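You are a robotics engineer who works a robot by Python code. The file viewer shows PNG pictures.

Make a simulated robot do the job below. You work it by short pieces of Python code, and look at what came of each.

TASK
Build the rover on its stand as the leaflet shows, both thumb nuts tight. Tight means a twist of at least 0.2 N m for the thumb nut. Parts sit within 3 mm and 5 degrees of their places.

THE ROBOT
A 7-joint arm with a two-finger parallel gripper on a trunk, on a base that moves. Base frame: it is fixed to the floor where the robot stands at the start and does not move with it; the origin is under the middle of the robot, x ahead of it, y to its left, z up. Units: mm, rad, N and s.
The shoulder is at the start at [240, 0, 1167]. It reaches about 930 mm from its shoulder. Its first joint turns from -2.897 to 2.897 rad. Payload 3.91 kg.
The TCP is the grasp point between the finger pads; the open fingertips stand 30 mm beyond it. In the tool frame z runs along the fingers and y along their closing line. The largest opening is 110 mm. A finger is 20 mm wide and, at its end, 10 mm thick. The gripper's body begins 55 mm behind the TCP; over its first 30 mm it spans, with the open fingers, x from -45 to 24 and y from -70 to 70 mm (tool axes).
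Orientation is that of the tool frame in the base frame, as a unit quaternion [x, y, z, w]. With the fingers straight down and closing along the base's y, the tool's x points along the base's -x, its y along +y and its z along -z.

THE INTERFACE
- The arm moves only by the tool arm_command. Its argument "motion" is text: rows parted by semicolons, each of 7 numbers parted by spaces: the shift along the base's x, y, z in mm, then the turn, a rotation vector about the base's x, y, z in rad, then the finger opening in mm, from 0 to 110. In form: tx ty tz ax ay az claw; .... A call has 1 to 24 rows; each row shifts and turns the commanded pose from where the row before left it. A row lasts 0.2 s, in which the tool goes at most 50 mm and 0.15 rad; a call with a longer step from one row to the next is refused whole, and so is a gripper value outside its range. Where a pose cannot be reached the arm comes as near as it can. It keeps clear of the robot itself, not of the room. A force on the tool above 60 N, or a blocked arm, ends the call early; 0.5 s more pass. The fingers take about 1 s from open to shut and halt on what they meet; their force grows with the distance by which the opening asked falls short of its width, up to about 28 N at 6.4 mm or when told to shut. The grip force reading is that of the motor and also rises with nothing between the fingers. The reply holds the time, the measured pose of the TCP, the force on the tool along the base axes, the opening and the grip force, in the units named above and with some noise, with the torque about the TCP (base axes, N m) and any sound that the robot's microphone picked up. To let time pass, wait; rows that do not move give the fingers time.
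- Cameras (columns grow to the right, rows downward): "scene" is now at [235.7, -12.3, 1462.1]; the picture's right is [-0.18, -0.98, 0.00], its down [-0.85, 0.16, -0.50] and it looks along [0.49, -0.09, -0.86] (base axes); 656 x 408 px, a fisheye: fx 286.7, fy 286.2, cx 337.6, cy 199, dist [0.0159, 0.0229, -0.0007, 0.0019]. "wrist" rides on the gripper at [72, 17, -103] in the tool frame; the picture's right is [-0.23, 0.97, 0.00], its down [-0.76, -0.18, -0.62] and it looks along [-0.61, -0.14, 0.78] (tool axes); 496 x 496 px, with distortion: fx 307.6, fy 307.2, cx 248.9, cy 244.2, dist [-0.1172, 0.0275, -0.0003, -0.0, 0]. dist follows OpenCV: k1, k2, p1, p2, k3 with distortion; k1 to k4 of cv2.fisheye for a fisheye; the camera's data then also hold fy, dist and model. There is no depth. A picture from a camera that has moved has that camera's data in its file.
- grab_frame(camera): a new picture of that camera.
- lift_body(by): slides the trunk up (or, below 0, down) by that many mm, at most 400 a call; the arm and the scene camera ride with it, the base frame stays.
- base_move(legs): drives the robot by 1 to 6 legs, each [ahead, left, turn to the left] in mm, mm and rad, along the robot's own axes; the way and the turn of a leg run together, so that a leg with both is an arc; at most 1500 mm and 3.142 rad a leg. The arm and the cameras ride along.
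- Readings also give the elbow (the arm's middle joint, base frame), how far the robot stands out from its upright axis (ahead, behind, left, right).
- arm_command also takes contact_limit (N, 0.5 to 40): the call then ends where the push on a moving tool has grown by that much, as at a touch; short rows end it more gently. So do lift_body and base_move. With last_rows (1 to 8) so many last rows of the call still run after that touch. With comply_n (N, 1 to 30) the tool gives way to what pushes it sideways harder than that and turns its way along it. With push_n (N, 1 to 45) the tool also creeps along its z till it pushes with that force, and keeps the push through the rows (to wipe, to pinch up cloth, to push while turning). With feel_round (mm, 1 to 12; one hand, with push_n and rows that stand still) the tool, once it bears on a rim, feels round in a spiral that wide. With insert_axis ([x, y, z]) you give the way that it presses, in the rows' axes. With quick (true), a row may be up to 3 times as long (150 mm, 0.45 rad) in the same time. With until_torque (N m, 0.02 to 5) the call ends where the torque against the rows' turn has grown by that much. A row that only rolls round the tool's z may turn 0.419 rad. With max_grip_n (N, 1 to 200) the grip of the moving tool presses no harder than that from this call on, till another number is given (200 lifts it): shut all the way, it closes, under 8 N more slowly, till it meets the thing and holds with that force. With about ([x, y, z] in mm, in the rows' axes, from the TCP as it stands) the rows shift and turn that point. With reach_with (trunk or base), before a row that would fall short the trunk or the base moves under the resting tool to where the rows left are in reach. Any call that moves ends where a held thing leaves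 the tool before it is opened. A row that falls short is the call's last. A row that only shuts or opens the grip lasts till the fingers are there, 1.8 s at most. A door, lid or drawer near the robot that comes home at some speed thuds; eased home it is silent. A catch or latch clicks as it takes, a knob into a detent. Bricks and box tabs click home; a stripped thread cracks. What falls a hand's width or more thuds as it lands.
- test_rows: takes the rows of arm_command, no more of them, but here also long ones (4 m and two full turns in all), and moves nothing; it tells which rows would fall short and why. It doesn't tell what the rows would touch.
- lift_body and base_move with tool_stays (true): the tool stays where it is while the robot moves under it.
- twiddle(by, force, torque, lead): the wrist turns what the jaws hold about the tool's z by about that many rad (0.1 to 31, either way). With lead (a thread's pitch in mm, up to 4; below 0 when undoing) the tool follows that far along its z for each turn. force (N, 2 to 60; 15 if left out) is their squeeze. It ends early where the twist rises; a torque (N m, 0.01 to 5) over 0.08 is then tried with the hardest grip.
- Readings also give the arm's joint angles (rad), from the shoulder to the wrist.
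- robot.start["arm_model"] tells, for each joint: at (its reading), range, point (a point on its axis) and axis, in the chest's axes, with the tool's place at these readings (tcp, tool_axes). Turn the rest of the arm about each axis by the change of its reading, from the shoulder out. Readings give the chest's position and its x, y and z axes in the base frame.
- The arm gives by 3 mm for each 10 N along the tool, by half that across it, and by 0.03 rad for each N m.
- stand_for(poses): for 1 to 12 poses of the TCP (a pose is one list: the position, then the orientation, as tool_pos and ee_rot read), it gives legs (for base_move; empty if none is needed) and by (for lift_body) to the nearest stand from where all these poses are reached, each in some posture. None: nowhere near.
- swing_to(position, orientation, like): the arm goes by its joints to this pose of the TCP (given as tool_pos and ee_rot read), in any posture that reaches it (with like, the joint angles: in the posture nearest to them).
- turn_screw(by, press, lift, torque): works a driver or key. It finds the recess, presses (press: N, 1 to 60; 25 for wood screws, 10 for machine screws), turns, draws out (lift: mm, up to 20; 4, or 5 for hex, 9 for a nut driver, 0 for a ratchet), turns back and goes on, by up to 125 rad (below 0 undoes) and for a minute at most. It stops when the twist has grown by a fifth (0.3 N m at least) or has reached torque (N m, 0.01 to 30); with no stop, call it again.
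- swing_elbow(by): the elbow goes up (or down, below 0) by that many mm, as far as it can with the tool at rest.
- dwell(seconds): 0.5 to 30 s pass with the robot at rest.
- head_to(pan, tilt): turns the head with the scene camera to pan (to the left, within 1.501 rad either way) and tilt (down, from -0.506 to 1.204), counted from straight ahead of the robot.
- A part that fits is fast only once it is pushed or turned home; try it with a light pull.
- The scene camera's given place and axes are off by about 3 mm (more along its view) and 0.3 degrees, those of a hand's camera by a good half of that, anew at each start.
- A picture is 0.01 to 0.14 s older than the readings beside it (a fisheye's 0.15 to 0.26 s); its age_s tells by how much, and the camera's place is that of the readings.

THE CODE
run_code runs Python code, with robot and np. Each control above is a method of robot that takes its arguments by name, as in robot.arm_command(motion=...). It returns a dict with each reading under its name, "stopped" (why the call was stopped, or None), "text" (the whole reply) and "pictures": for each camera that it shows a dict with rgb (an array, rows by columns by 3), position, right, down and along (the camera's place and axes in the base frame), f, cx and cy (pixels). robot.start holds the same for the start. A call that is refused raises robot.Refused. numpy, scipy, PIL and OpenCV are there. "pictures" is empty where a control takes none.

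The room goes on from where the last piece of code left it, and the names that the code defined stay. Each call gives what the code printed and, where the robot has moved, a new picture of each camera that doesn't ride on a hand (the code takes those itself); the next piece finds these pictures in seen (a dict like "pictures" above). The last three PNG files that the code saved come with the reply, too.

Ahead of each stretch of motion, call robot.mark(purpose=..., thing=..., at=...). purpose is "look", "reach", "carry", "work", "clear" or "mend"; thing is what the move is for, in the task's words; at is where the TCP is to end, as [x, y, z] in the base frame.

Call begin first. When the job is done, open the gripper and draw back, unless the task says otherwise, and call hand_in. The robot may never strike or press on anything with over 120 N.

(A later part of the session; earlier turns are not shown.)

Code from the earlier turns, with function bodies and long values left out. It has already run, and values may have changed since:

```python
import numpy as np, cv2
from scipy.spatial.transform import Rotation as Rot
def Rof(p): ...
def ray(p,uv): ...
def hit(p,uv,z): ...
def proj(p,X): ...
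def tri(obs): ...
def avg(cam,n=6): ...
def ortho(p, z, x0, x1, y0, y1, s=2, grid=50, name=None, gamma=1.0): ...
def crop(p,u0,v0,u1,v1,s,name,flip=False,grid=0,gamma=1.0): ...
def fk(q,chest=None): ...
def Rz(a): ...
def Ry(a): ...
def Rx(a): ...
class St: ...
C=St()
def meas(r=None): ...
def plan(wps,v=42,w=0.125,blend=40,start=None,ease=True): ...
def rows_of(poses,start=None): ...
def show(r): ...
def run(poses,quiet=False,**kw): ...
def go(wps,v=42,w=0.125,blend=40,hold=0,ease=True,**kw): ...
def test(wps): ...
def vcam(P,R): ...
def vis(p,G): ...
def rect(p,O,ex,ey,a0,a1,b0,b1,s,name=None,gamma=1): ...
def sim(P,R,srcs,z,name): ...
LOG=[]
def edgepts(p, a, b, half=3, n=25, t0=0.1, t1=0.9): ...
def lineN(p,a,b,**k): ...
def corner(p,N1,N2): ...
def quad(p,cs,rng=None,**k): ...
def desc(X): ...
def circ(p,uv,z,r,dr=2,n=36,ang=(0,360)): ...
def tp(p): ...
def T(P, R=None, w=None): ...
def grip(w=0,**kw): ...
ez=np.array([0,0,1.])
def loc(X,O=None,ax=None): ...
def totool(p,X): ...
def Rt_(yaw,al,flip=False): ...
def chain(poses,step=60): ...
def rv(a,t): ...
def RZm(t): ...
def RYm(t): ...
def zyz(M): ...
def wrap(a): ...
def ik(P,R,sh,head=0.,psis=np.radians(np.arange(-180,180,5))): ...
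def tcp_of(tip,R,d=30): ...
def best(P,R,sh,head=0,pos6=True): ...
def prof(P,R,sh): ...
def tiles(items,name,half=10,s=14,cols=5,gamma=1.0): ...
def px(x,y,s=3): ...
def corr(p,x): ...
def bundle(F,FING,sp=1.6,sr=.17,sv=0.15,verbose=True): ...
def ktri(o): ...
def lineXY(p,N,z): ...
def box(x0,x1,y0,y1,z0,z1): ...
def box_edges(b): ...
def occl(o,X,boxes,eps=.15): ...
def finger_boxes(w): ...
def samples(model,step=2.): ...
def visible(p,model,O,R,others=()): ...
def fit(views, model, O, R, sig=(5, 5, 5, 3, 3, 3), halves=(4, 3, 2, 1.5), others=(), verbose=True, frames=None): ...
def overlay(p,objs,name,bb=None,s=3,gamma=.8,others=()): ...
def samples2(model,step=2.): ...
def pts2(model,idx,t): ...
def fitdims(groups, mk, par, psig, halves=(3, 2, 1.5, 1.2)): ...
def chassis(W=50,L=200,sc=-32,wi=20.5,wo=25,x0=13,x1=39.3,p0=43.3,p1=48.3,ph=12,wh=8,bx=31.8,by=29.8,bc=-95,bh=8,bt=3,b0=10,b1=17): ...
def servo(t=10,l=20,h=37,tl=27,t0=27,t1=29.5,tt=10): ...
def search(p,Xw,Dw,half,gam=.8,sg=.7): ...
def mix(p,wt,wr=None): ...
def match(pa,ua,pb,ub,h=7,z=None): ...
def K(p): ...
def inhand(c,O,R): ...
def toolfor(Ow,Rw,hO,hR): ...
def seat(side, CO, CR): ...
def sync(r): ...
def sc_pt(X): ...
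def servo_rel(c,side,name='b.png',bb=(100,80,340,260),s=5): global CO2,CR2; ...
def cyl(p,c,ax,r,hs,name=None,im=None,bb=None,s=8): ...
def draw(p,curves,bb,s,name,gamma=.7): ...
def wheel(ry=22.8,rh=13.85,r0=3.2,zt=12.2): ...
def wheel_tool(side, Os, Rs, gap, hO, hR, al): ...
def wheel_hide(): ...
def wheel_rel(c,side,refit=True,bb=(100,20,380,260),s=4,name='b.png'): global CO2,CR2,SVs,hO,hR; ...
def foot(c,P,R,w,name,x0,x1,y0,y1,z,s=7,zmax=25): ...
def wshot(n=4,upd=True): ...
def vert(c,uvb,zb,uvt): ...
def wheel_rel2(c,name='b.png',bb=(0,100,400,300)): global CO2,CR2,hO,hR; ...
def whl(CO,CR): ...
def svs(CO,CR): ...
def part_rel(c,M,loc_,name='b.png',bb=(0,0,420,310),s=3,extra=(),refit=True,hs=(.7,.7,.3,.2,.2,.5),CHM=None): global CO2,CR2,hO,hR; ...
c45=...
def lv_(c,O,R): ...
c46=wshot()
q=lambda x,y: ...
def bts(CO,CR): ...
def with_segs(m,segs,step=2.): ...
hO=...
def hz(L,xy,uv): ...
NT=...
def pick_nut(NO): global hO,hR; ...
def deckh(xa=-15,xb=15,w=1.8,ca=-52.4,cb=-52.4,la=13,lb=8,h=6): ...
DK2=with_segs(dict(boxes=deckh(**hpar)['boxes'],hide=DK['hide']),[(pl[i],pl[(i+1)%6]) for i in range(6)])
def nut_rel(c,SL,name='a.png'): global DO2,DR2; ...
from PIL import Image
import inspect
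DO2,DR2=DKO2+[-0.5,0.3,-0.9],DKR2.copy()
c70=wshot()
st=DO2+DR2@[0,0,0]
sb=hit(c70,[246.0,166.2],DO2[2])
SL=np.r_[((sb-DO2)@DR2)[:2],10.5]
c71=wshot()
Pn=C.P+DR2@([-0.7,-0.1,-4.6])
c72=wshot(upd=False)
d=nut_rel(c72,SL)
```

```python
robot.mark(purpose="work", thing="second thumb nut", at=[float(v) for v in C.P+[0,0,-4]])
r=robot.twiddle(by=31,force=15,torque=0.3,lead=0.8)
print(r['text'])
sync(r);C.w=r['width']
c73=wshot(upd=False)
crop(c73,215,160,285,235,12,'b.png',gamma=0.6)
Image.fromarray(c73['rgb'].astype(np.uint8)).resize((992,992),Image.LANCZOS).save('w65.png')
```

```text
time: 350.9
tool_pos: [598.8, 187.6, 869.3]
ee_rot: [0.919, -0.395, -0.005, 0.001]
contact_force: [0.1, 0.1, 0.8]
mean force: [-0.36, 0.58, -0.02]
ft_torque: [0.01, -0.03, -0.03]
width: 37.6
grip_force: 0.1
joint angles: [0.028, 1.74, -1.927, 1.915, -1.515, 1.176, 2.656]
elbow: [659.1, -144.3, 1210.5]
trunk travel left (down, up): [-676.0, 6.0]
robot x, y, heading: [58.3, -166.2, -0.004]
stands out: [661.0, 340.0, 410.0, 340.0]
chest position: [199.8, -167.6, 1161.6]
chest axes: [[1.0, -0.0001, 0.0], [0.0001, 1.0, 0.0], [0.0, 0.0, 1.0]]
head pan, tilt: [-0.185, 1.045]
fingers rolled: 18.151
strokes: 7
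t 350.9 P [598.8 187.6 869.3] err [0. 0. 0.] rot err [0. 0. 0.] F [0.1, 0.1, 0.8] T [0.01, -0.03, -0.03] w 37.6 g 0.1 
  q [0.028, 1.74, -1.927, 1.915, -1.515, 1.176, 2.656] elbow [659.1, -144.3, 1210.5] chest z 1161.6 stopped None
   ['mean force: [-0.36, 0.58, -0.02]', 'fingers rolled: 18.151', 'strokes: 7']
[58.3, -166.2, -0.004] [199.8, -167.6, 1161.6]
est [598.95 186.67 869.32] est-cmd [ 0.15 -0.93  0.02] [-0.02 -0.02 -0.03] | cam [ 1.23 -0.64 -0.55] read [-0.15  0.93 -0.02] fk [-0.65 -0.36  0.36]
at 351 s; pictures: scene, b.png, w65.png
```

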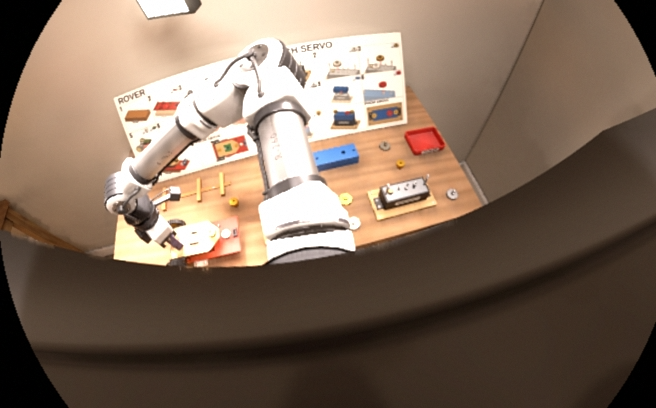

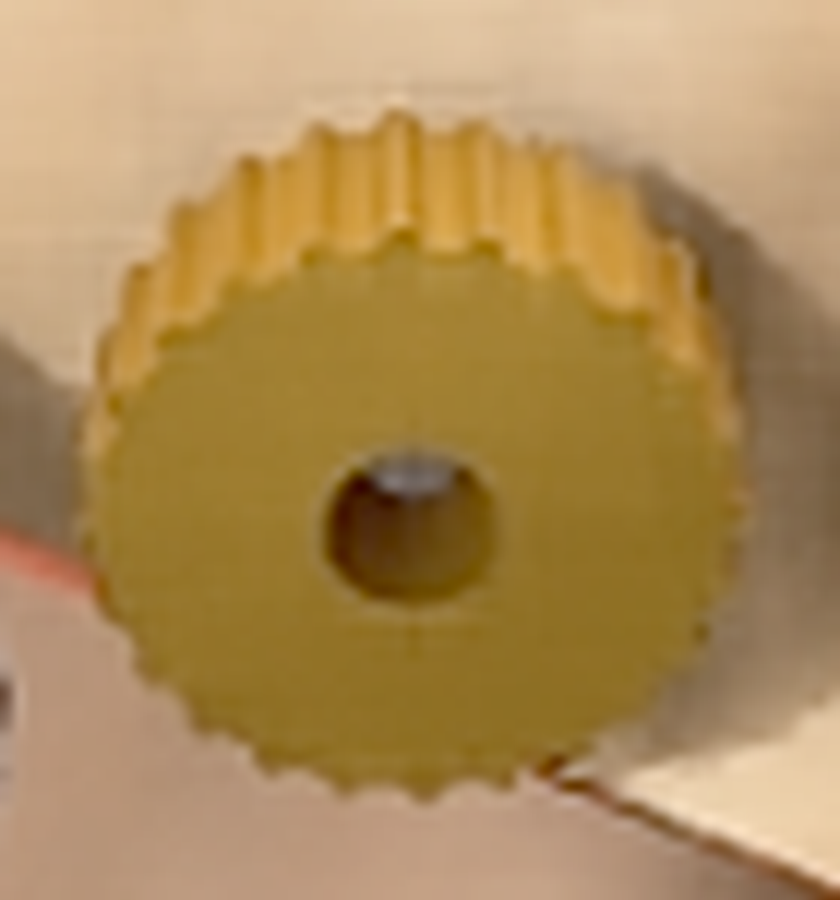

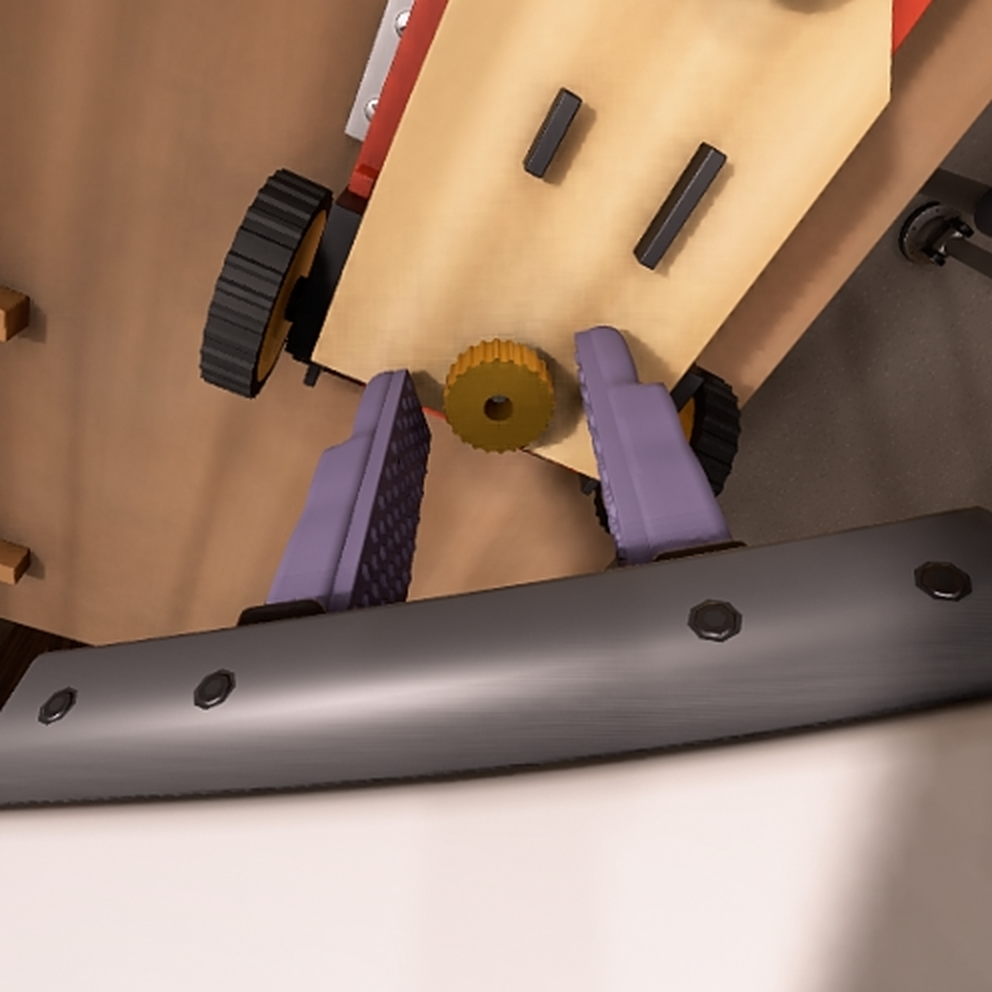

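```python
r=robot.twiddle(by=18,force=15,torque=0.3,lead=1.0)
print(r['text'])
sync(r);C.w=r['width']
c74=wshot(upd=False)
crop(c74,215,160,285,235,12,'b.png',gamma=0.6)
Image.fromarray(c74['rgb'].astype(np.uint8)).resize((992,992),Image.LANCZOS).save('w65.png')
```

```text
time: 406.0
tool_pos: [598.6, 188.0, 870.2]
ee_rot: [0.988, -0.154, -0.007, -0.005]
contact_force: [0.2, 0.2, -0.5]
mean force: [0.03, -0.07, -0.11]
ft_torque: [0.03, 0.0, 0.03]
width: 37.3
grip_force: 0.1
joint angles: [0.037, 1.73, -1.92, 1.918, -1.525, 1.175, 2.154]
elbow: [659.6, -144.5, 1206.4]
trunk travel left (down, up): [-676.0, 6.0]
robot x, y, heading: [58.3, -166.2, -0.004]
stands out: [661.0, 340.0, 414.0, 340.0]
chest position: [199.8, -167.6, 1161.6]
chest axes: [[1.0, -0.0001, 0.0], [0.0001, 1.0, 0.0], [0.0, 0.0, 1.0]]
head pan, tilt: [-0.185, 1.045]
fingers rolled: 11.868
strokes: 6
stopped: it turns too hard, or the strokes slip, at about 0.23 N m
t 406.0 P [598.6 188.  870.2] err [0. 0. 0.] rot err [0. 0. 0.] F [0.2, 0.2, -0.5] T [0.03, 0.0, 0.03] w 37.3 g 0.1 
  q [0.037, 1.73, -1.92, 1.918, -1.525, 1.175, 2.154] elbow [659.6, -144.5, 1206.4] chest z 1161.6 stopped it turns too hard, or the strokes slip, at about 0.23 N m
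   ['mean force: [0.03, -0.07, -0.11]', 'fingers rolled: 11.868', 'strokes: 6', 'stopped: it turns too hard, or the strokes slip, at about 0.23 N m']
[58.3, -166.2, -0.004] [199.8, -167.6, 1161.6]
est [598.81 187.05 869.38] est-cmd [ 0.21 -0.95 -0.82] [ 0.04 -0.05 -0.12] | cam [ 0.42 -0.32 -0.83] read [-0.21  0.95  0.82] fk [-0.09 -0.57 -0.15]
at 406 s; pictures: scene, b.png, w65.png
```

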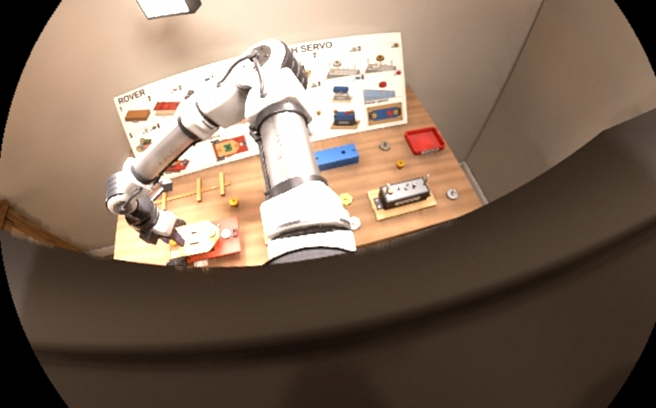

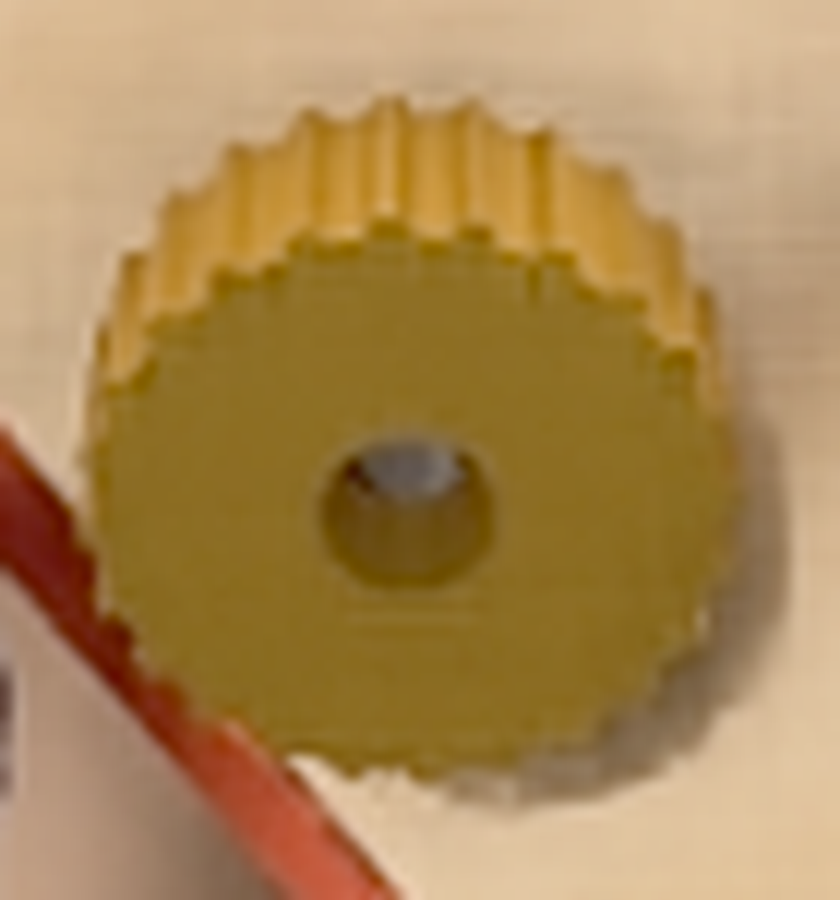

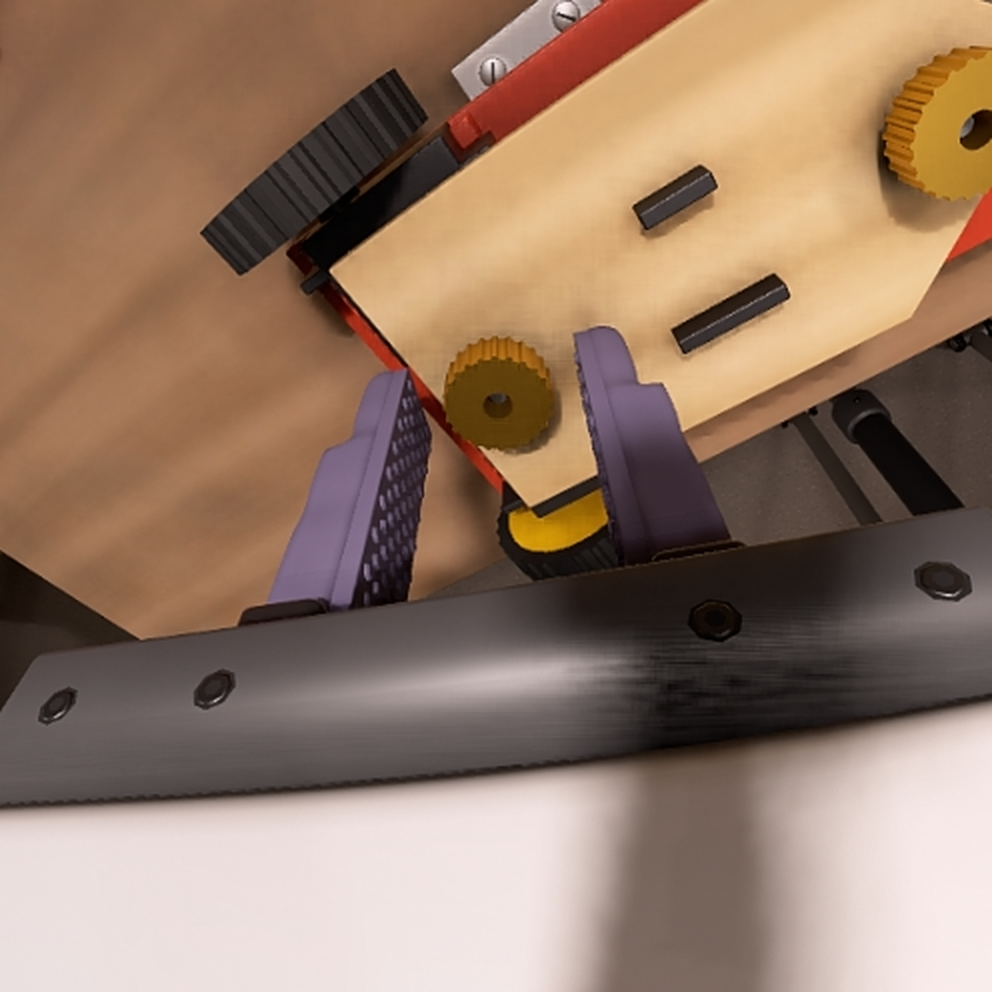

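```python
O,R=fit([c74],NT,c74['Pt']+c74['Rt']@[0,0,34],np.eye(3),sig=(3,3,1,.01,.01,.01),halves=(5,3,2))
print((O-c74['Pt'])@c74['Rt'],O)
P0,R0=C.P+[0,0,-2.5],C.R.copy()
r=run([(P0,R0,34.),(P0,R0,10.)])
print('---')
r=run([(P0,Rz(-1.5*k)@R0,10.) for k in range(1,13)],until_torque=0.3)
print(r['ft_torque'])
```

```text
fit [599.62 186.78 836.09] shift [ 1.2  -0.7   0.71 -0.    0.    0.  ] sd [0.26 0.18 0.5  0.01 0.01 0.01] n 62 rms 0.78
[ 1.34  0.3  33.27] [599.62 186.78 836.09]
t 406.9 P [598.9 187.4 866.6] err [ 0.3 -0.6 -1.1] rot err [0. 0. 0.] F [-0.4, -0.3, 0.1] T [-0.03, 0.0, 0.0] w 23.3 g 27.9 
  q [0.035, 1.728, -1.923, 1.916, -1.531, 1.171, 2.155] elbow [660.0, -146.2, 1204.4] chest z 1161.6 stopped None
   ["joints allow a turn about the tool's z of: [1.047, -5.061]"]
---
t 410.8 P [598.8 187.9 866.6] err [ 0.2 -0.1 -1.1] rot err [ 0.07 -0.16  0.69] F [0.0, 2.8, 2.7] T [-0.01, 0.0, 0.26] w 23.7 g 28.2 
  q [0.031, 1.733, -1.929, 1.92, -1.536, 1.164, 2.463] elbow [658.9, -144.8, 1207.8] chest z 1161.7 stopped None
   ["joints allow a turn about the tool's z of: [0.524, -5.411]"]
[-0.01, 0.0, 0.26]
at 411 s; pictures: scene
```

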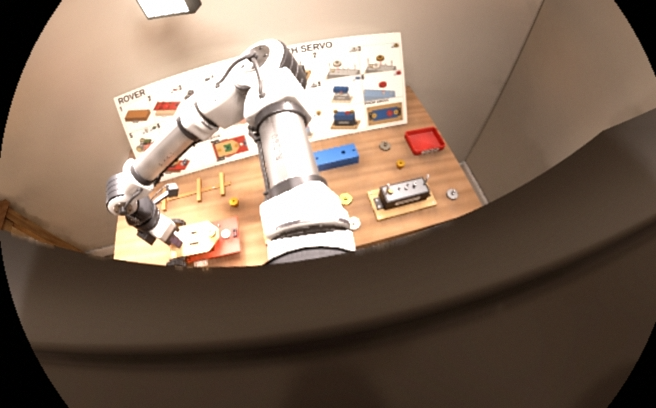

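```python
g=robot.grab_frame(camera='wrist');print(g['text'][:600])
print([k for k in g.keys()])
c75=wshot(upd=False)
DO2,DR2=fit([c75],DK2,DO2,DR2,sig=(2,2,1,.1,.1,1),halves=(4,3,2,2));print(np.degrees(np.arctan2(DR2[1,0],DR2[0,0])))
for nm in ('c45','c46'):
    c=globals()[nm];print(nm,c['Pt'])
    Image.fromarray(c['rgb'].astype(np.uint8)).resize((992,992),Image.LANCZOS).save(nm+'.png')
```

```text
taken
['stopped', 'text', 'taken', 'pictures']
est [598.56 187.69 866.59] est-cmd [-0.04 -0.31 -1.11] [ 0.02 -0.2   0.68] | cam [ 0.15 -0.55 -0.89] read [0.24 0.21 0.01] fk [-0.25  0.15  0.34]
fit [600.11 187.06 834.91] shift [ 0.67 -0.01 -0.02 -0.02 -0.11 -0.29] sd [0.04 0.05 0.09 0.07 0.08 0.06] n 187 rms 0.43
2.8474353345871135
c45 [603.46 -72.08 898.66]
c46 [593.72 -69.8  832.89]
at 411 s; pictures: c45.png, c46.png
```

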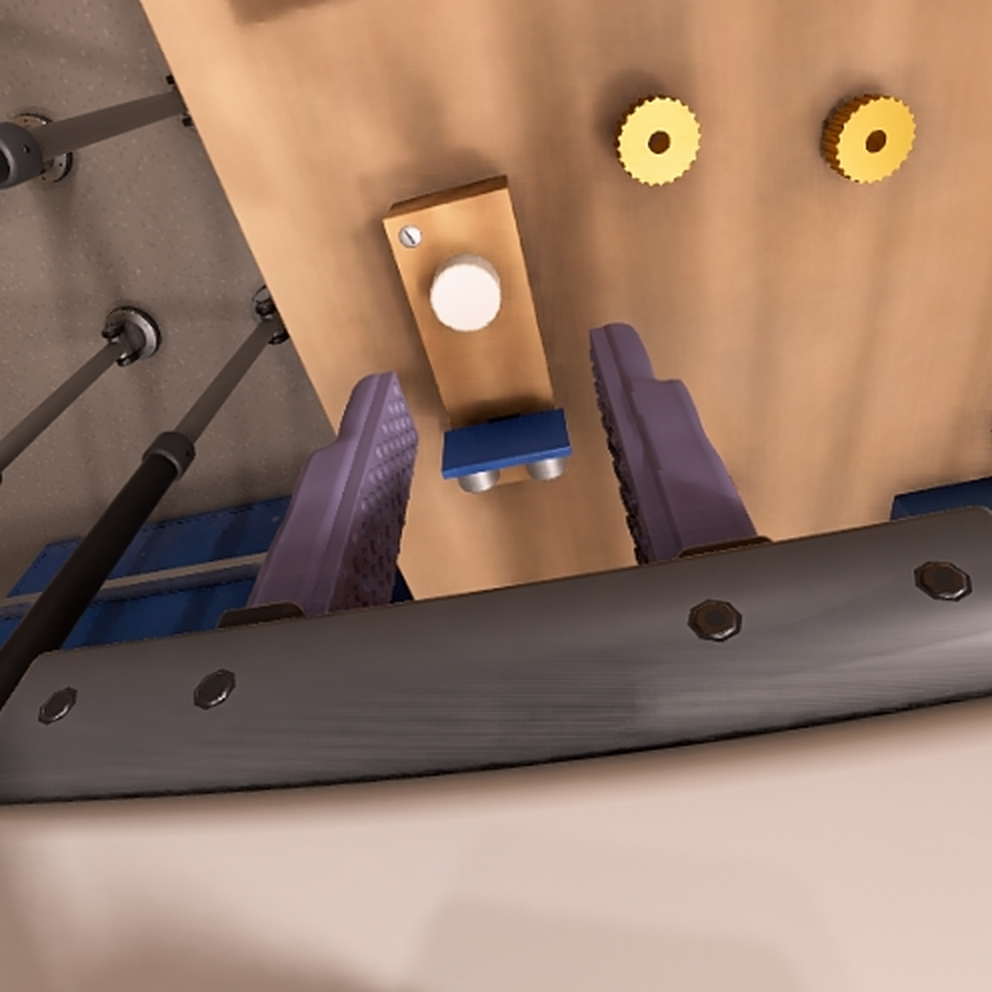

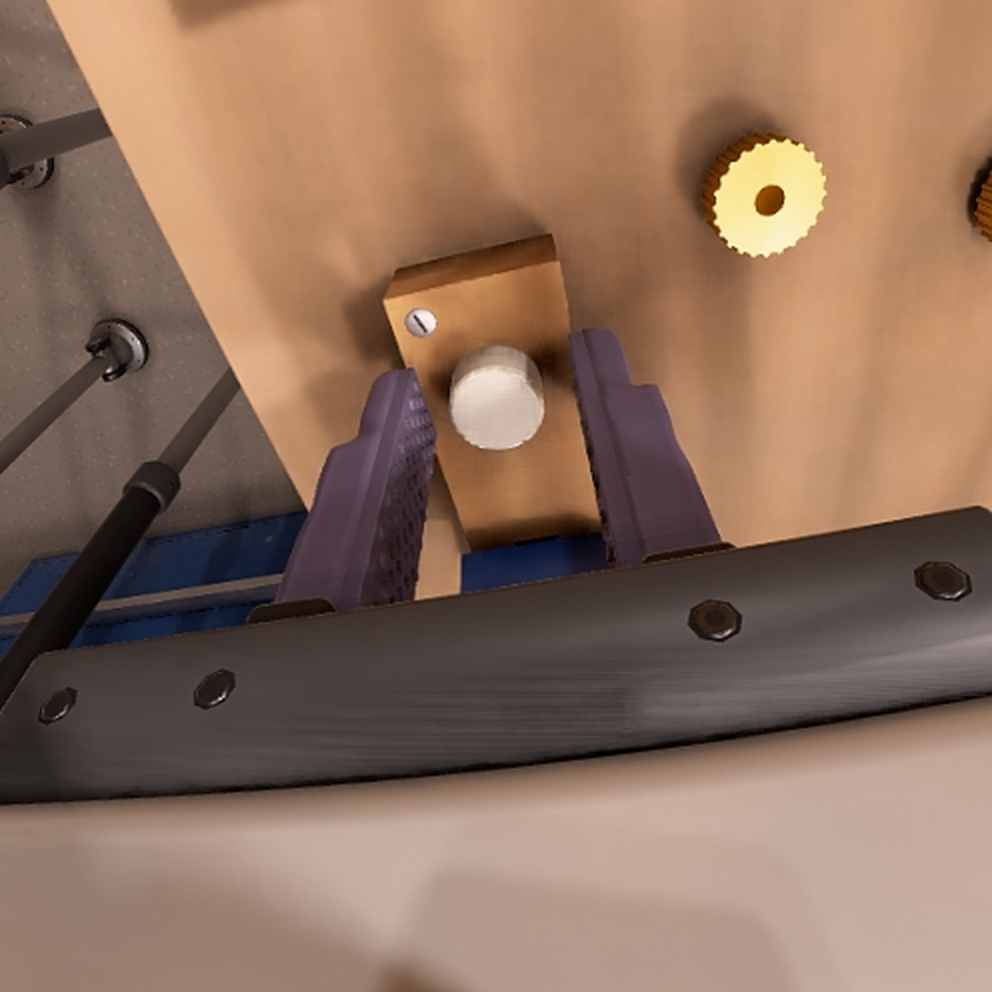

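```python
def montage(pt,half=45,name='a.png',s=200,maxn=20):
    out=[]
    for i,p in enumerate(LOG):
        q=K(p);v=np.array(pt)-q['position']
        if v@q['along']<30: continue
        if np.degrees(np.arccos(v@q['along']/np.linalg.norm(v)))>50: continue
        u=proj(q,np.array([pt]))[0]
        if not(5<u[0]<490 and 5<u[1]<300): continue
        h=int(half*307/(v@q['along']))
        im=Image.fromarray(q['rgb'].astype(np.uint8)).crop((int(u[0]-h),int(u[1]-h),int(u[0]+h),int(u[1]+h))).resize((s,s),Image.LANCZOS)
        from PIL import ImageDraw
        ImageDraw.Draw(im).text((3,3),'%d d%d'%(i,np.linalg.norm(v)),fill=(0,255,255));out.append(im)
    out=out[:maxn];n=len(out);W=5;H=(n+W-1)//W
    M=Image.new('RGB',(W*s,max(H,1)*s))
    for k,im in enumerate(out): M.paste(im,((k%W)*s,(k//W)*s))
    M.save(name)
montage([598,-130,815],name='a.png');montage([833,-157,790],name='b.png')
print(len(LOG))
```

```text
Traceback (most recent call last):
  File "code110", line 17, in <module>
    montage([598,-130,815],name='a.png');montage([833,-157,790],name='b.png')
    ~~~~~~~^^^^^^^^^^^^^^^^^^^^^^^^^^^^^
  File "code110", line 8, in montage
    if not(5<u[0]<490 and 5<u[1]<300): continue
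             ~^^^
IndexError: invalid index to scalar variable.
at 411 s; pictures: none, as the robot has not moved
```

```python
from PIL import ImageDraw
def montage(pt,half=45,name='a.png',s=200,maxn=25):
    out=[]
    for i,p in enumerate(LOG):
        q=K(p);v=np.array(pt)-q['position']
        if v@q['along']<30: continue
        if np.degrees(np.arccos(v@q['along']/np.linalg.norm(v)))>50: continue
        u=np.ravel(proj(q,np.array([pt],float)))
        if not(5<u[0]<490 and 5<u[1]<290): continue
        h=int(half*307/(v@q['along']))
        im=Image.fromarray(q['rgb'].astype(np.uint8)).crop((int(u[0]-h),int(u[1]-h),int(u[0]+h),int(u[1]+h))).resize((s,s),Image.LANCZOS)
        ImageDraw.Draw(im).text((3,3),'%d d%d'%(i,np.linalg.norm(v)),fill=(0,255,255));out.append(im)
    out=out[:maxn];n=len(out);W=5;H=(n+W-1)//W
    M=Image.new('RGB',(W*s,max(H,1)*s))
    for k,im in enumerate(out): M.paste(im,((k%W)*s,(k//W)*s))
    M.save(name)
montage([598,-130,815],name='a.png');montage([833,-157,790],name='b.png')
print(len(LOG))
```

```text
77
at 411 s; pictures: a.png, b.png
```

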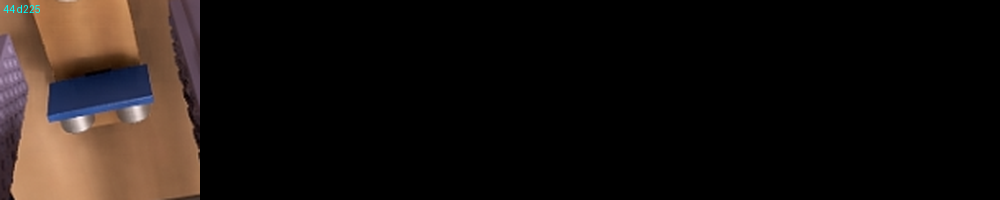

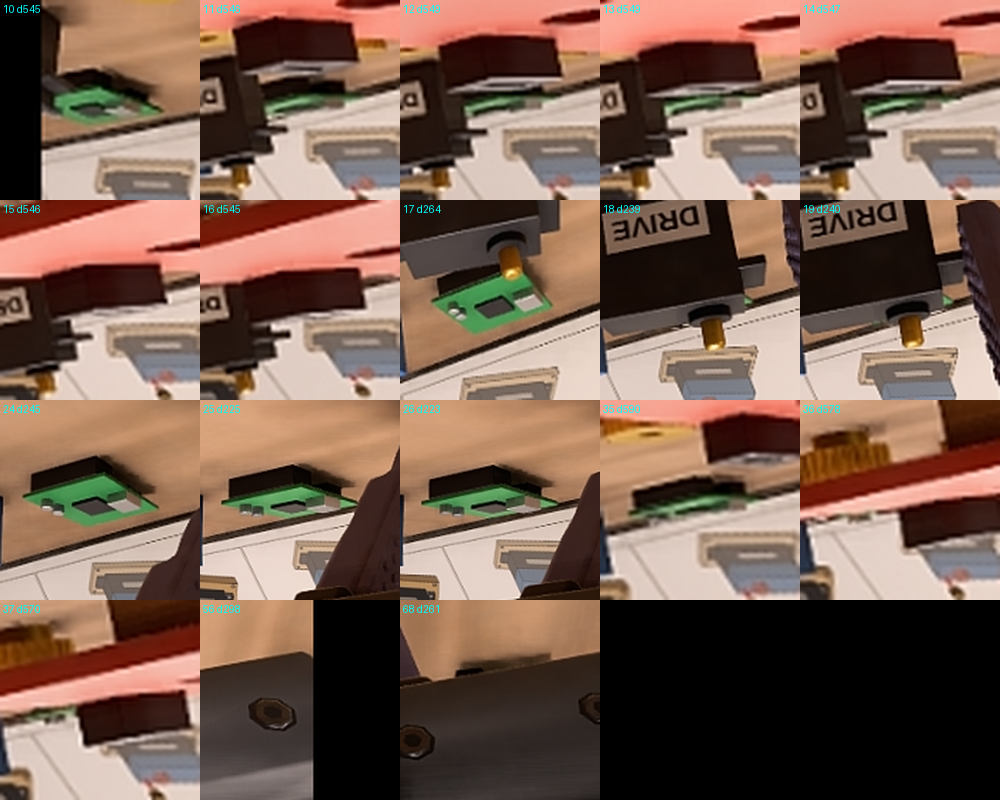

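```python
crop(c45,210,190,300,260,12,'a.png',grid=5,gamma=0.7)
s10=avg('scene',8)
crop(s10,110,60,270,190,7,'b.png',gamma=1.5)
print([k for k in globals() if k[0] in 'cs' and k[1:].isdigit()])
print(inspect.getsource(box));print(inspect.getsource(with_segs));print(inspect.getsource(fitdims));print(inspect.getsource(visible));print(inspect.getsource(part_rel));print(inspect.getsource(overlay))
```

```text
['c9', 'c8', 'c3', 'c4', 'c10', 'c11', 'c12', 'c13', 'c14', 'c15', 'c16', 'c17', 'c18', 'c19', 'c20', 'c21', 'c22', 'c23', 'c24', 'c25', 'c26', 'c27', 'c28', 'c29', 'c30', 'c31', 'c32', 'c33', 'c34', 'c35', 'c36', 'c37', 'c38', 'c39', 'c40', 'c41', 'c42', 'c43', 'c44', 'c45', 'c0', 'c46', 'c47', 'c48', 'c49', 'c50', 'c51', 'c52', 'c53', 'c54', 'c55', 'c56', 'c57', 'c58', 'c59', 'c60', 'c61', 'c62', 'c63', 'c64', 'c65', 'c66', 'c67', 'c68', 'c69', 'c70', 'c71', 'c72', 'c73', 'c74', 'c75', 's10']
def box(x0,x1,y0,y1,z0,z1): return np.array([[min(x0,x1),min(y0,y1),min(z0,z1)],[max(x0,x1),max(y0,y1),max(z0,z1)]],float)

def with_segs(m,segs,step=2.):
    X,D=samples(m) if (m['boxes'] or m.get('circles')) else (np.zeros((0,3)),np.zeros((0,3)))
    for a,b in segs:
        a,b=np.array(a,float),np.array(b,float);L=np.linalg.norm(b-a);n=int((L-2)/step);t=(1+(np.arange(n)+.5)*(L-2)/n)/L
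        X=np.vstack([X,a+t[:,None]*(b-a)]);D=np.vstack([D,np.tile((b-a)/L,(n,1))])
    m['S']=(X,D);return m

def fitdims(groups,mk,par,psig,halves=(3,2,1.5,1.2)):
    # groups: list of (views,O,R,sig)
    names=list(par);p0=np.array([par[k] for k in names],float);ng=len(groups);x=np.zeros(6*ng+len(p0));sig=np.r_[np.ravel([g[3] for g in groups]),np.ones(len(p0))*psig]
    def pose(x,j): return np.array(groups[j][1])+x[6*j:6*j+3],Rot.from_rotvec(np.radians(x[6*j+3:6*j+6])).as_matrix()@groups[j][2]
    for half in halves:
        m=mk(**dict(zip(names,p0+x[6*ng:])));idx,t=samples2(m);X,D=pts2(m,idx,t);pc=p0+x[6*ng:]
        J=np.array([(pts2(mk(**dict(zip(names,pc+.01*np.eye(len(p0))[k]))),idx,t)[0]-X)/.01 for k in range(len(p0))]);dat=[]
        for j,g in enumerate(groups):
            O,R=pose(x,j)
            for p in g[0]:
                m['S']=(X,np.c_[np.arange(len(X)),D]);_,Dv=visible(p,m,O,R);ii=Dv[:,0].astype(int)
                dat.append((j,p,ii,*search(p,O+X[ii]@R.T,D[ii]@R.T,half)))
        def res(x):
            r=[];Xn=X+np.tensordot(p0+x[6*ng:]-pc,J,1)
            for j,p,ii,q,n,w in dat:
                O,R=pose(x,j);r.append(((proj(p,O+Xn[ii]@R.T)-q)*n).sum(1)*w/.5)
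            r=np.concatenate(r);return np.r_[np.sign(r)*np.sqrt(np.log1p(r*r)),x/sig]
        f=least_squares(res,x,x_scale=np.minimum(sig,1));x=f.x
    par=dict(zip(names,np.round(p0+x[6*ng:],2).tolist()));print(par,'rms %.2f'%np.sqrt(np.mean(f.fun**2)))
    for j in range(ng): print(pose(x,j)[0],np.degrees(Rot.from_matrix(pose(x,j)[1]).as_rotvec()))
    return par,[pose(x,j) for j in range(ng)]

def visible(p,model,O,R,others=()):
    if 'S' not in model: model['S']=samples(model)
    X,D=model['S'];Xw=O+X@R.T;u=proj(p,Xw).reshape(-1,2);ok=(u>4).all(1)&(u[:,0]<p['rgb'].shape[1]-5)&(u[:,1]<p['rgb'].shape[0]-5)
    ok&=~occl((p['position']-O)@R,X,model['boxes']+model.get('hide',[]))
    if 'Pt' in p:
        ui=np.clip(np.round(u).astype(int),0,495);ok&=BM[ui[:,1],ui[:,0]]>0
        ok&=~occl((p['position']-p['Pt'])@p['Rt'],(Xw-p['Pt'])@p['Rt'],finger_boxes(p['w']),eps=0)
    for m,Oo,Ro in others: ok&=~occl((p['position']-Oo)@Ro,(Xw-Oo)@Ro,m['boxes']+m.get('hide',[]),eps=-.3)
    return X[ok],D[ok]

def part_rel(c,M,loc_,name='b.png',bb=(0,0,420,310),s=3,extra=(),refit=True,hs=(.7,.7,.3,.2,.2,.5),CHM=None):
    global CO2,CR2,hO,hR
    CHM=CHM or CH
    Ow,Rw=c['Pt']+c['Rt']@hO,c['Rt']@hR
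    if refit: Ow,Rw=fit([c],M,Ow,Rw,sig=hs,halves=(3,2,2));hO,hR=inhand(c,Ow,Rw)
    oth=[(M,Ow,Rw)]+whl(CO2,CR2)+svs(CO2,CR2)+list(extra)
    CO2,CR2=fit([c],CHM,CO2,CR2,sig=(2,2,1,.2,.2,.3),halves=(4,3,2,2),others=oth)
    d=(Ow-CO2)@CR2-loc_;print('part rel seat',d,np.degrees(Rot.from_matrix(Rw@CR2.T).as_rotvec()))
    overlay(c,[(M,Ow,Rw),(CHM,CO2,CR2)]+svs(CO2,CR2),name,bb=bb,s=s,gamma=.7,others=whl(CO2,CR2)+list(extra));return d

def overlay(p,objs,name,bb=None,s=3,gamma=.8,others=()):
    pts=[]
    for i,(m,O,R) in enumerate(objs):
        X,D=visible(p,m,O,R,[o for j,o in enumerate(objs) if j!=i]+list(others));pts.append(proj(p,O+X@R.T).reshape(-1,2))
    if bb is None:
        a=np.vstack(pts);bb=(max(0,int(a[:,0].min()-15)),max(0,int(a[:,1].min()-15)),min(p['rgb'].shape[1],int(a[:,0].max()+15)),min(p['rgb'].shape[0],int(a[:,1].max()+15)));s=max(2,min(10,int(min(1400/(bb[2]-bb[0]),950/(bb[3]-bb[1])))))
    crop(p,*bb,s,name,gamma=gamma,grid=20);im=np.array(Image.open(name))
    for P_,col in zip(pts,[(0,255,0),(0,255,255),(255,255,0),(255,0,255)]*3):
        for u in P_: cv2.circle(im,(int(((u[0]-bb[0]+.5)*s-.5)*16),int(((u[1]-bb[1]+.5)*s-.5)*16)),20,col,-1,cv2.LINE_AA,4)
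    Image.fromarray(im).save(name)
at 411 s; pictures: a.png, b.png
```

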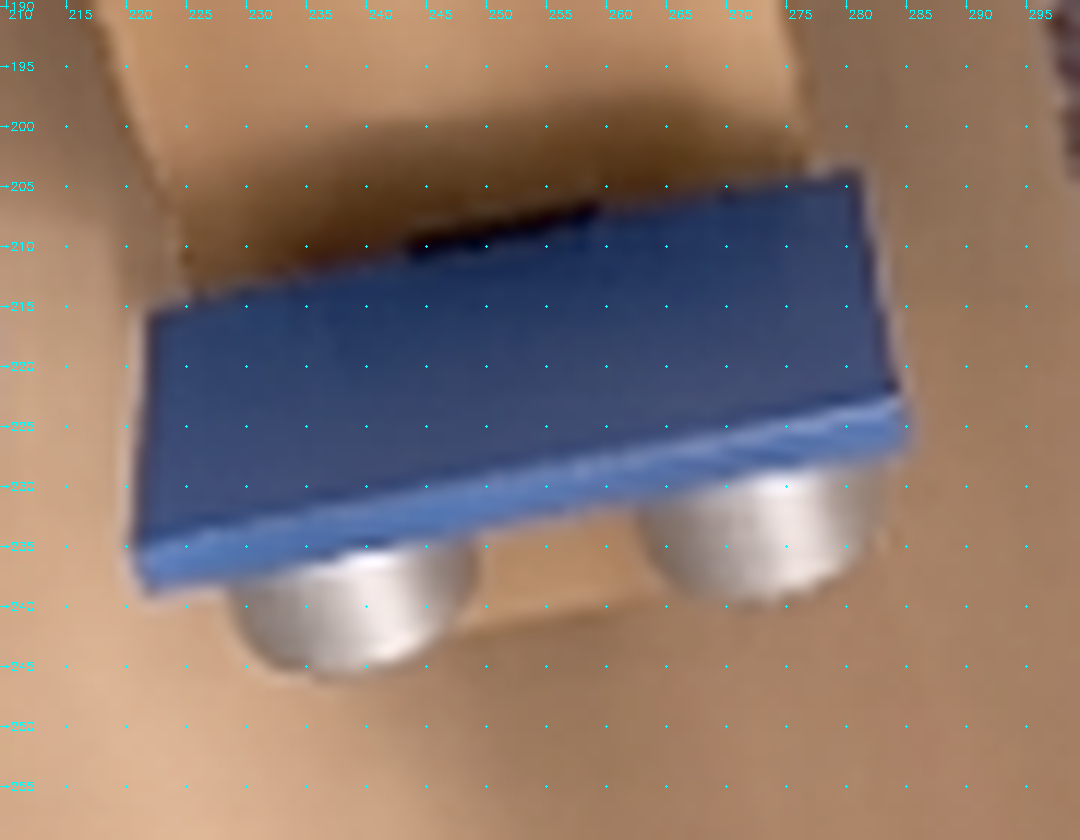

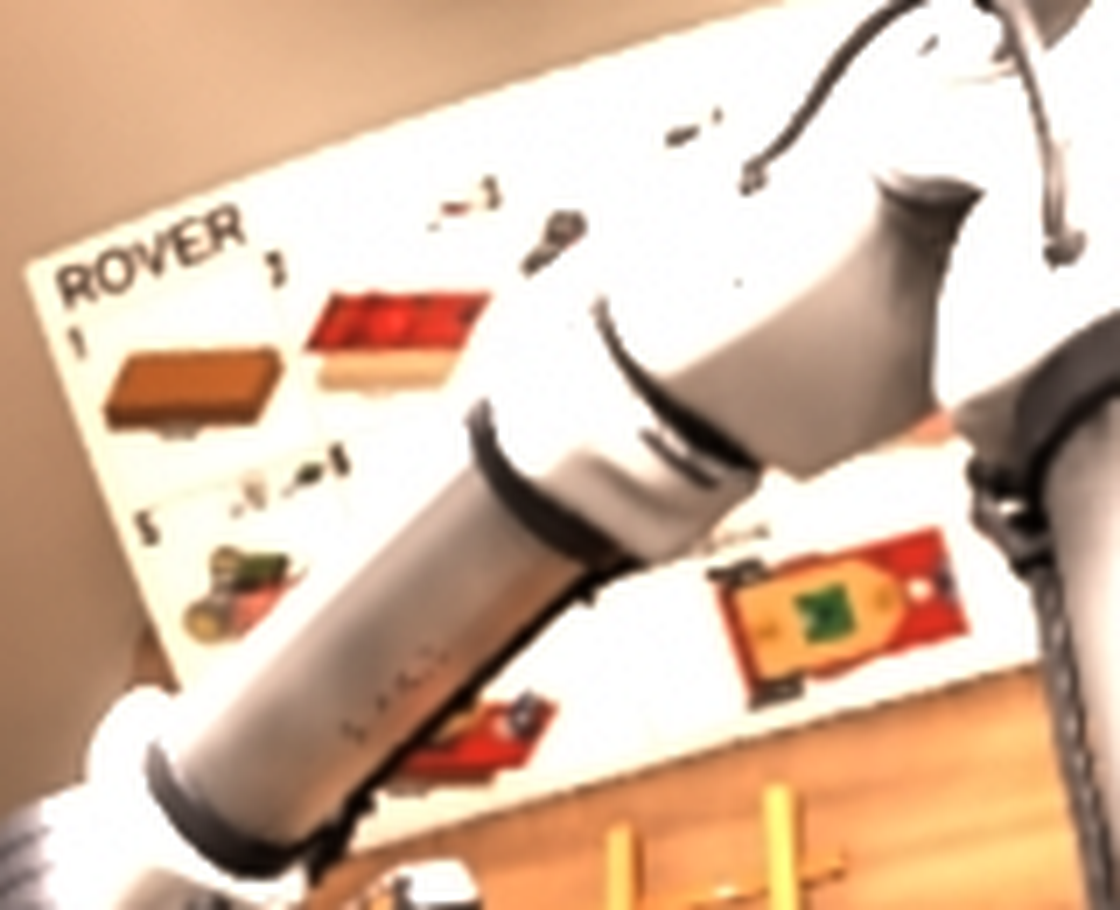

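```python
for z in (820,835,850): print(hit(s10,[230,147],z), hit(s10,[170,165],z))
def montage2(pt,half=45,name='a.png',s=330,maxn=12,W=4):
    out=[]
    for i,p in enumerate(LOG):
        q=K(p);v=np.array(pt)-q['position']
        if v@q['along']<30: continue
        if np.degrees(np.arccos(v@q['along']/np.linalg.norm(v)))>55: continue
        u=np.ravel(proj(q,np.array([pt],float)))
        if not(5<u[0]<490 and 5<u[1]<290): continue
        h=int(half*307/(v@q['along']))
        im=Image.fromarray(q['rgb'].astype(np.uint8)).crop((int(u[0]-h),int(u[1]-h),int(u[0]+h),int(u[1]+h))).resize((s,s),Image.LANCZOS)
        ImageDraw.Draw(im).text((3,3),'%d d%d'%(i,np.linalg.norm(v)),fill=(0,0,255));out.append((np.linalg.norm(v),im))
    out=[o[1] for o in sorted(out,key=lambda o:o[0])[:maxn]];n=len(out);H=(n+W-1)//W
    M=Image.new('RGB',(W*s,max(H,1)*s))
    for k,im in enumerate(out): M.paste(im,((k%W)*s,(k//W)*s))
    M.save(name)
montage2(hit(s10,[230,147],835),half=90)
```

```text
[899.48  42.18 820.  ] [875.84 246.07 820.  ]
[885.24  36.96 835.  ] [862.15 236.04 835.  ]
[870.99  31.73 850.  ] [848.47 226.   850.  ]
at 411 s; pictures: a.png
```

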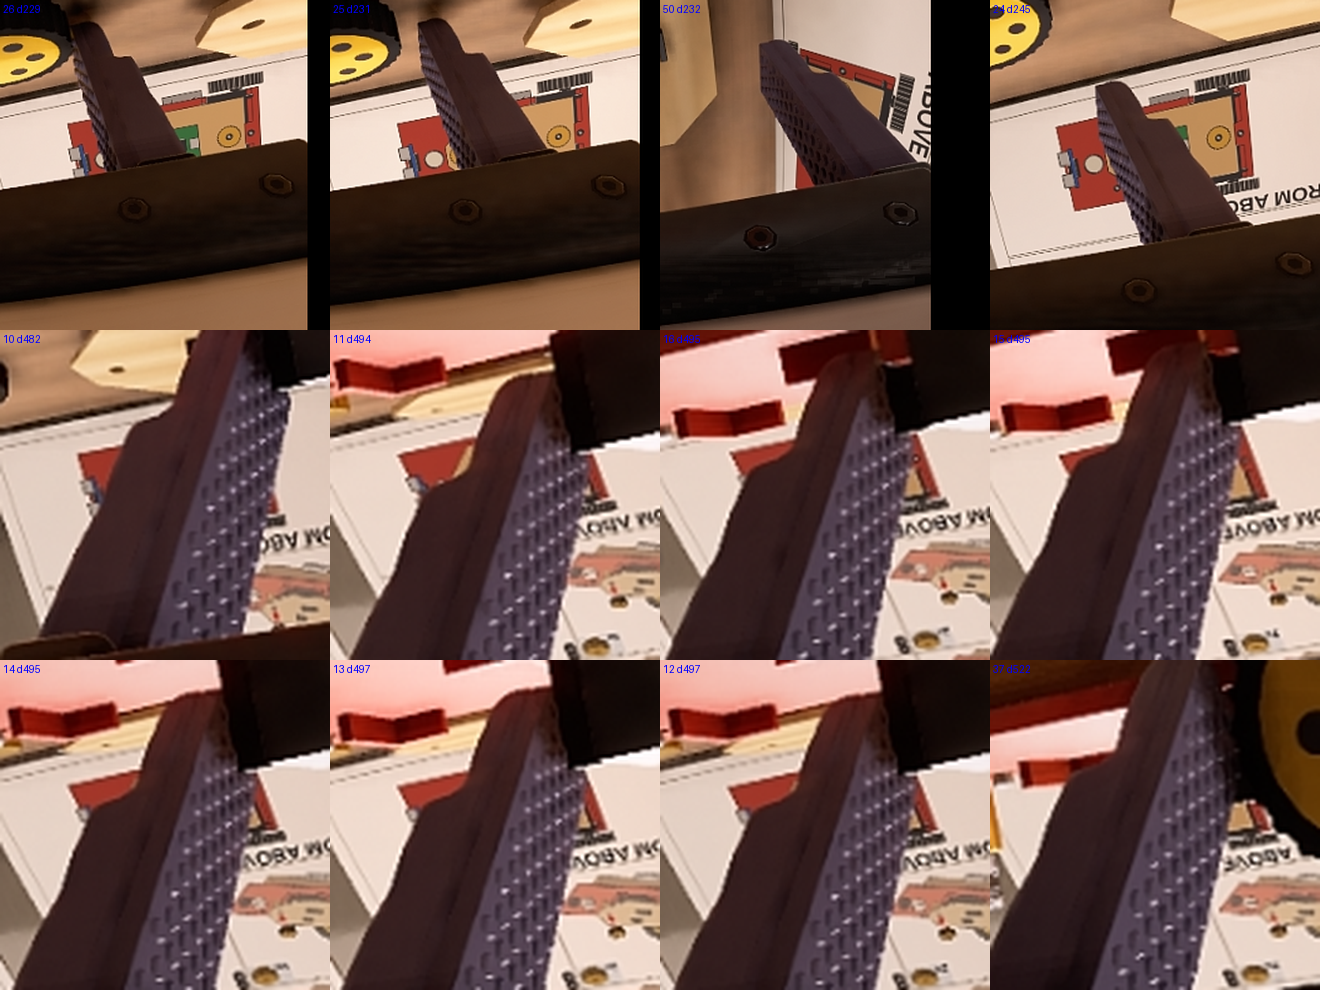

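```python
bl,br,tl,tr,fl,fr=[(222.0,215.75),(281.25,203.7),(220.6,235.2),(284.5,222.4),(221.75,239.2),(285.5,226.8)]
for zb in (801.3,803,805,808):
    A,B=hit(c45,bl,zb),hit(c45,br,zb)
    def top(A,uv):
        zs=np.arange(805,850,.1);e=[np.linalg.norm(np.ravel(proj(c45,np.array([[A[0],A[1],z]])))-uv) for z in zs];return zs[np.argmin(e)],min(e)
    zl,zr=top(A,tl),top(B,tr)
    print(zb,A,B,np.linalg.norm(A-B),np.degrees(np.arctan2(*(B-A)[1::-1])),zl,zr,hit(c45,fl,zl[0]),hit(c45,fr,zr[0]))
print(hit(c45,[243.5,209.3],801.3),hit(c45,[259,206.3],801.3))
crop(c46,215,255,320,305,10,'a.png',grid=5,gamma=0.6)
```

```text
801.3 [ 574.03 -125.65  801.3 ] [ 619.99 -122.1   801.3 ] 46.09097627983802 4.415145269980962 (np.float64(826.1000000000048), np.float64(1.0376074203870667)) (np.float64(826.0000000000048), np.float64(0.22435654911269895)) [ 574.77 -129.48  826.1 ] [ 620.5  -125.91  826.  ]
803 [ 574.38 -124.58  803.  ] [ 619.94 -121.06  803.  ] 45.69539487626851 4.415145269980969 (np.float64(827.6000000000051), np.float64(1.0377667416442402)) (np.float64(827.5000000000051), np.float64(0.22294997387342072)) [ 575.12 -128.37  827.6 ] [ 620.45 -124.83  827.5 ]
805 [ 574.79 -123.32  805.  ] [ 619.89 -119.84  805.  ] 45.23000498971611 4.415145269980971 (np.float64(829.3000000000055), np.float64(1.0378144542881942)) (np.float64(829.3000000000055), np.float64(0.22204430225742652)) [ 575.52 -127.11  829.3 ] [ 620.39 -123.53  829.3 ]
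808 [ 575.41 -121.43  808.  ] [ 619.81 -118.    808.  ] 44.531920159887505 4.415145269980967 (np.float64(832.0000000000061), np.float64(1.0384900739111342)) (np.float64(831.9000000000061), np.float64(0.22149914562936557)) [ 576.14 -125.1   832.  ] [ 620.31 -121.66  831.9 ]
[ 591.31 -122.54  801.3 ] [ 603.25 -121.76  801.3 ]
at 411 s; pictures: a.png
```

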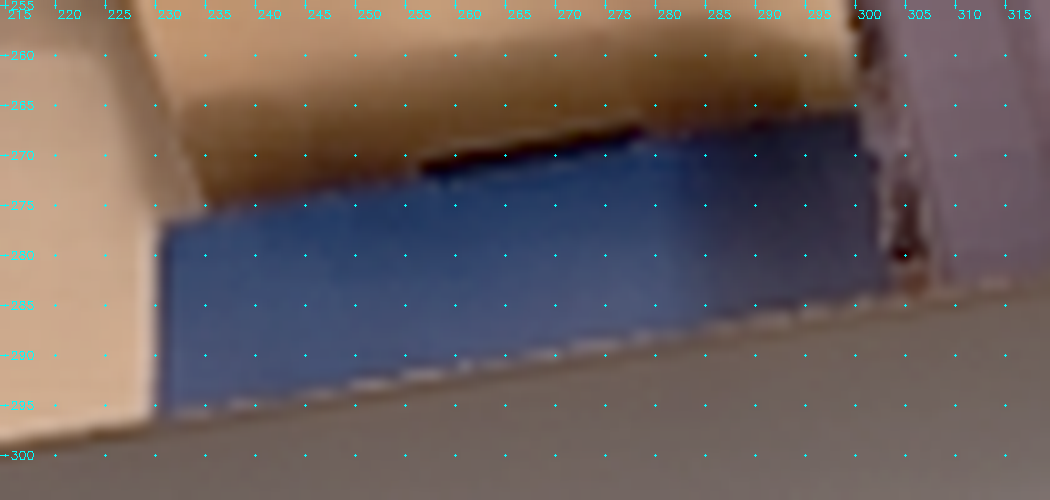

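```python
try: print(tri([c45,c46],[bl,(229.7,276.7)]))
except Exception as e: print(e)
Rs_=Rt_(-85.6,0)
P0,R0=C.P.copy(),Rz(1.0)@C.R
print(np.degrees(Rot.from_matrix(R0@Rs_.T).as_rotvec()))
test([(P0+[0,0,38],Rz(18)@R0),([600,40,905],Rz(-60)@Rs_),([597,-100,895],Rz(-15)@Rs_),([597,-124.6,870],Rs_),([597,-124.6,836],Rs_),([597,-124.6,880],Rs_),([609,30,880],Rs_),([609,30,852],Rs_)])
```

```text
tri() takes 1 positional argument but 2 were given
[  -0.07    1.23 -129.12]
every row is in reach
at 411 s; pictures: scene
```

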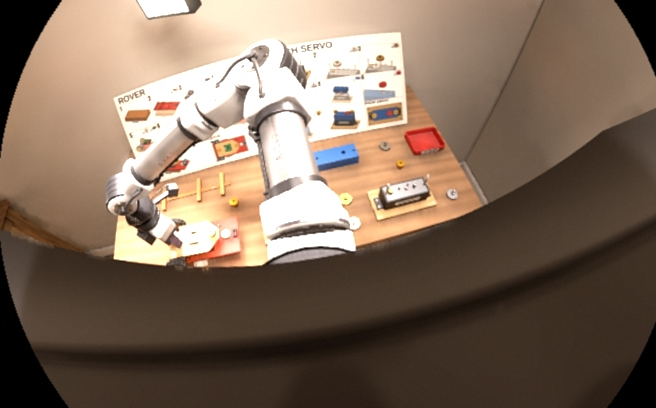

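```python
print(tri([(c45,bl),(c46,(229.7,276.7))]))
robot.mark(purpose="clear", thing="rear thumb nut", at=[float(C.P[0]),float(C.P[1]),905.])
r=run([(P0,R0,36.)])
robot.mark(purpose="reach", thing="ultrasonic sensor", at=[597.,-124.6,836.])
ps=plan([(P0+[0,0,40],Rz(20)@R0,40),([600,-92,900],Rz(-16)@Rs_,58),([597.2,-124.2,866],Rs_,58)],42,.13,25,ease=True)
print(len(ps))
r=run(ps+[ps[-1]])
c76=wshot()
Image.fromarray(c76['rgb'].astype(np.uint8)).resize((992,992),Image.LANCZOS).save('w65.png')
crop(c76,195,150,305,240,10,'a.png',grid=5,gamma=0.7)
```

```text
(array([ 573.84, -125.62,  801.35]), [0.2, 0.2])
t 411.5 P [598.7 186.1 864.9] err [ 0.1 -1.9 -2.8] rot err [-0.04 -0.13  0.17] F [0.2, 0.0, -0.6] T [0.03, -0.04, 0.0] w 36.3 g 0.0 
  q [0.033, 1.731, -1.93, 1.923, -1.538, 1.164, 2.459] elbow [657.5, -143.8, 1202.1] chest z 1161.5 stopped None
   ["joints allow a turn about the tool's z of: [0.524, -5.411]"]
20
t 416.1 P [ 598.9 -124.9  863.3] err [ 1.7 -0.7 -2.7] rot err [-0.01  0.16  0.06] F [-0.5, 0.7, 0.5] T [-0.01, -0.01, 0.0] w 58.4 g 0.1 
  q [0.911, 1.88, -2.068, 2.426, -1.738, 1.016, -0.166] elbow [537.1, -421.4, 1262.3] chest z 1169.0 stopped None
   ["joints allow a turn about the tool's z of: [3.316, -2.793]"]
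est [ 598.57 -125.01  863.18] est-cmd [ 1.37 -0.81 -2.82] [-0.01  0.12  0.06] | cam [ 1.35 -1.05  0.15] read [0.33 0.11 0.12] fk [-0.79  0.44 -0.7 ]
at 416 s; pictures: scene, w65.png, a.png
```

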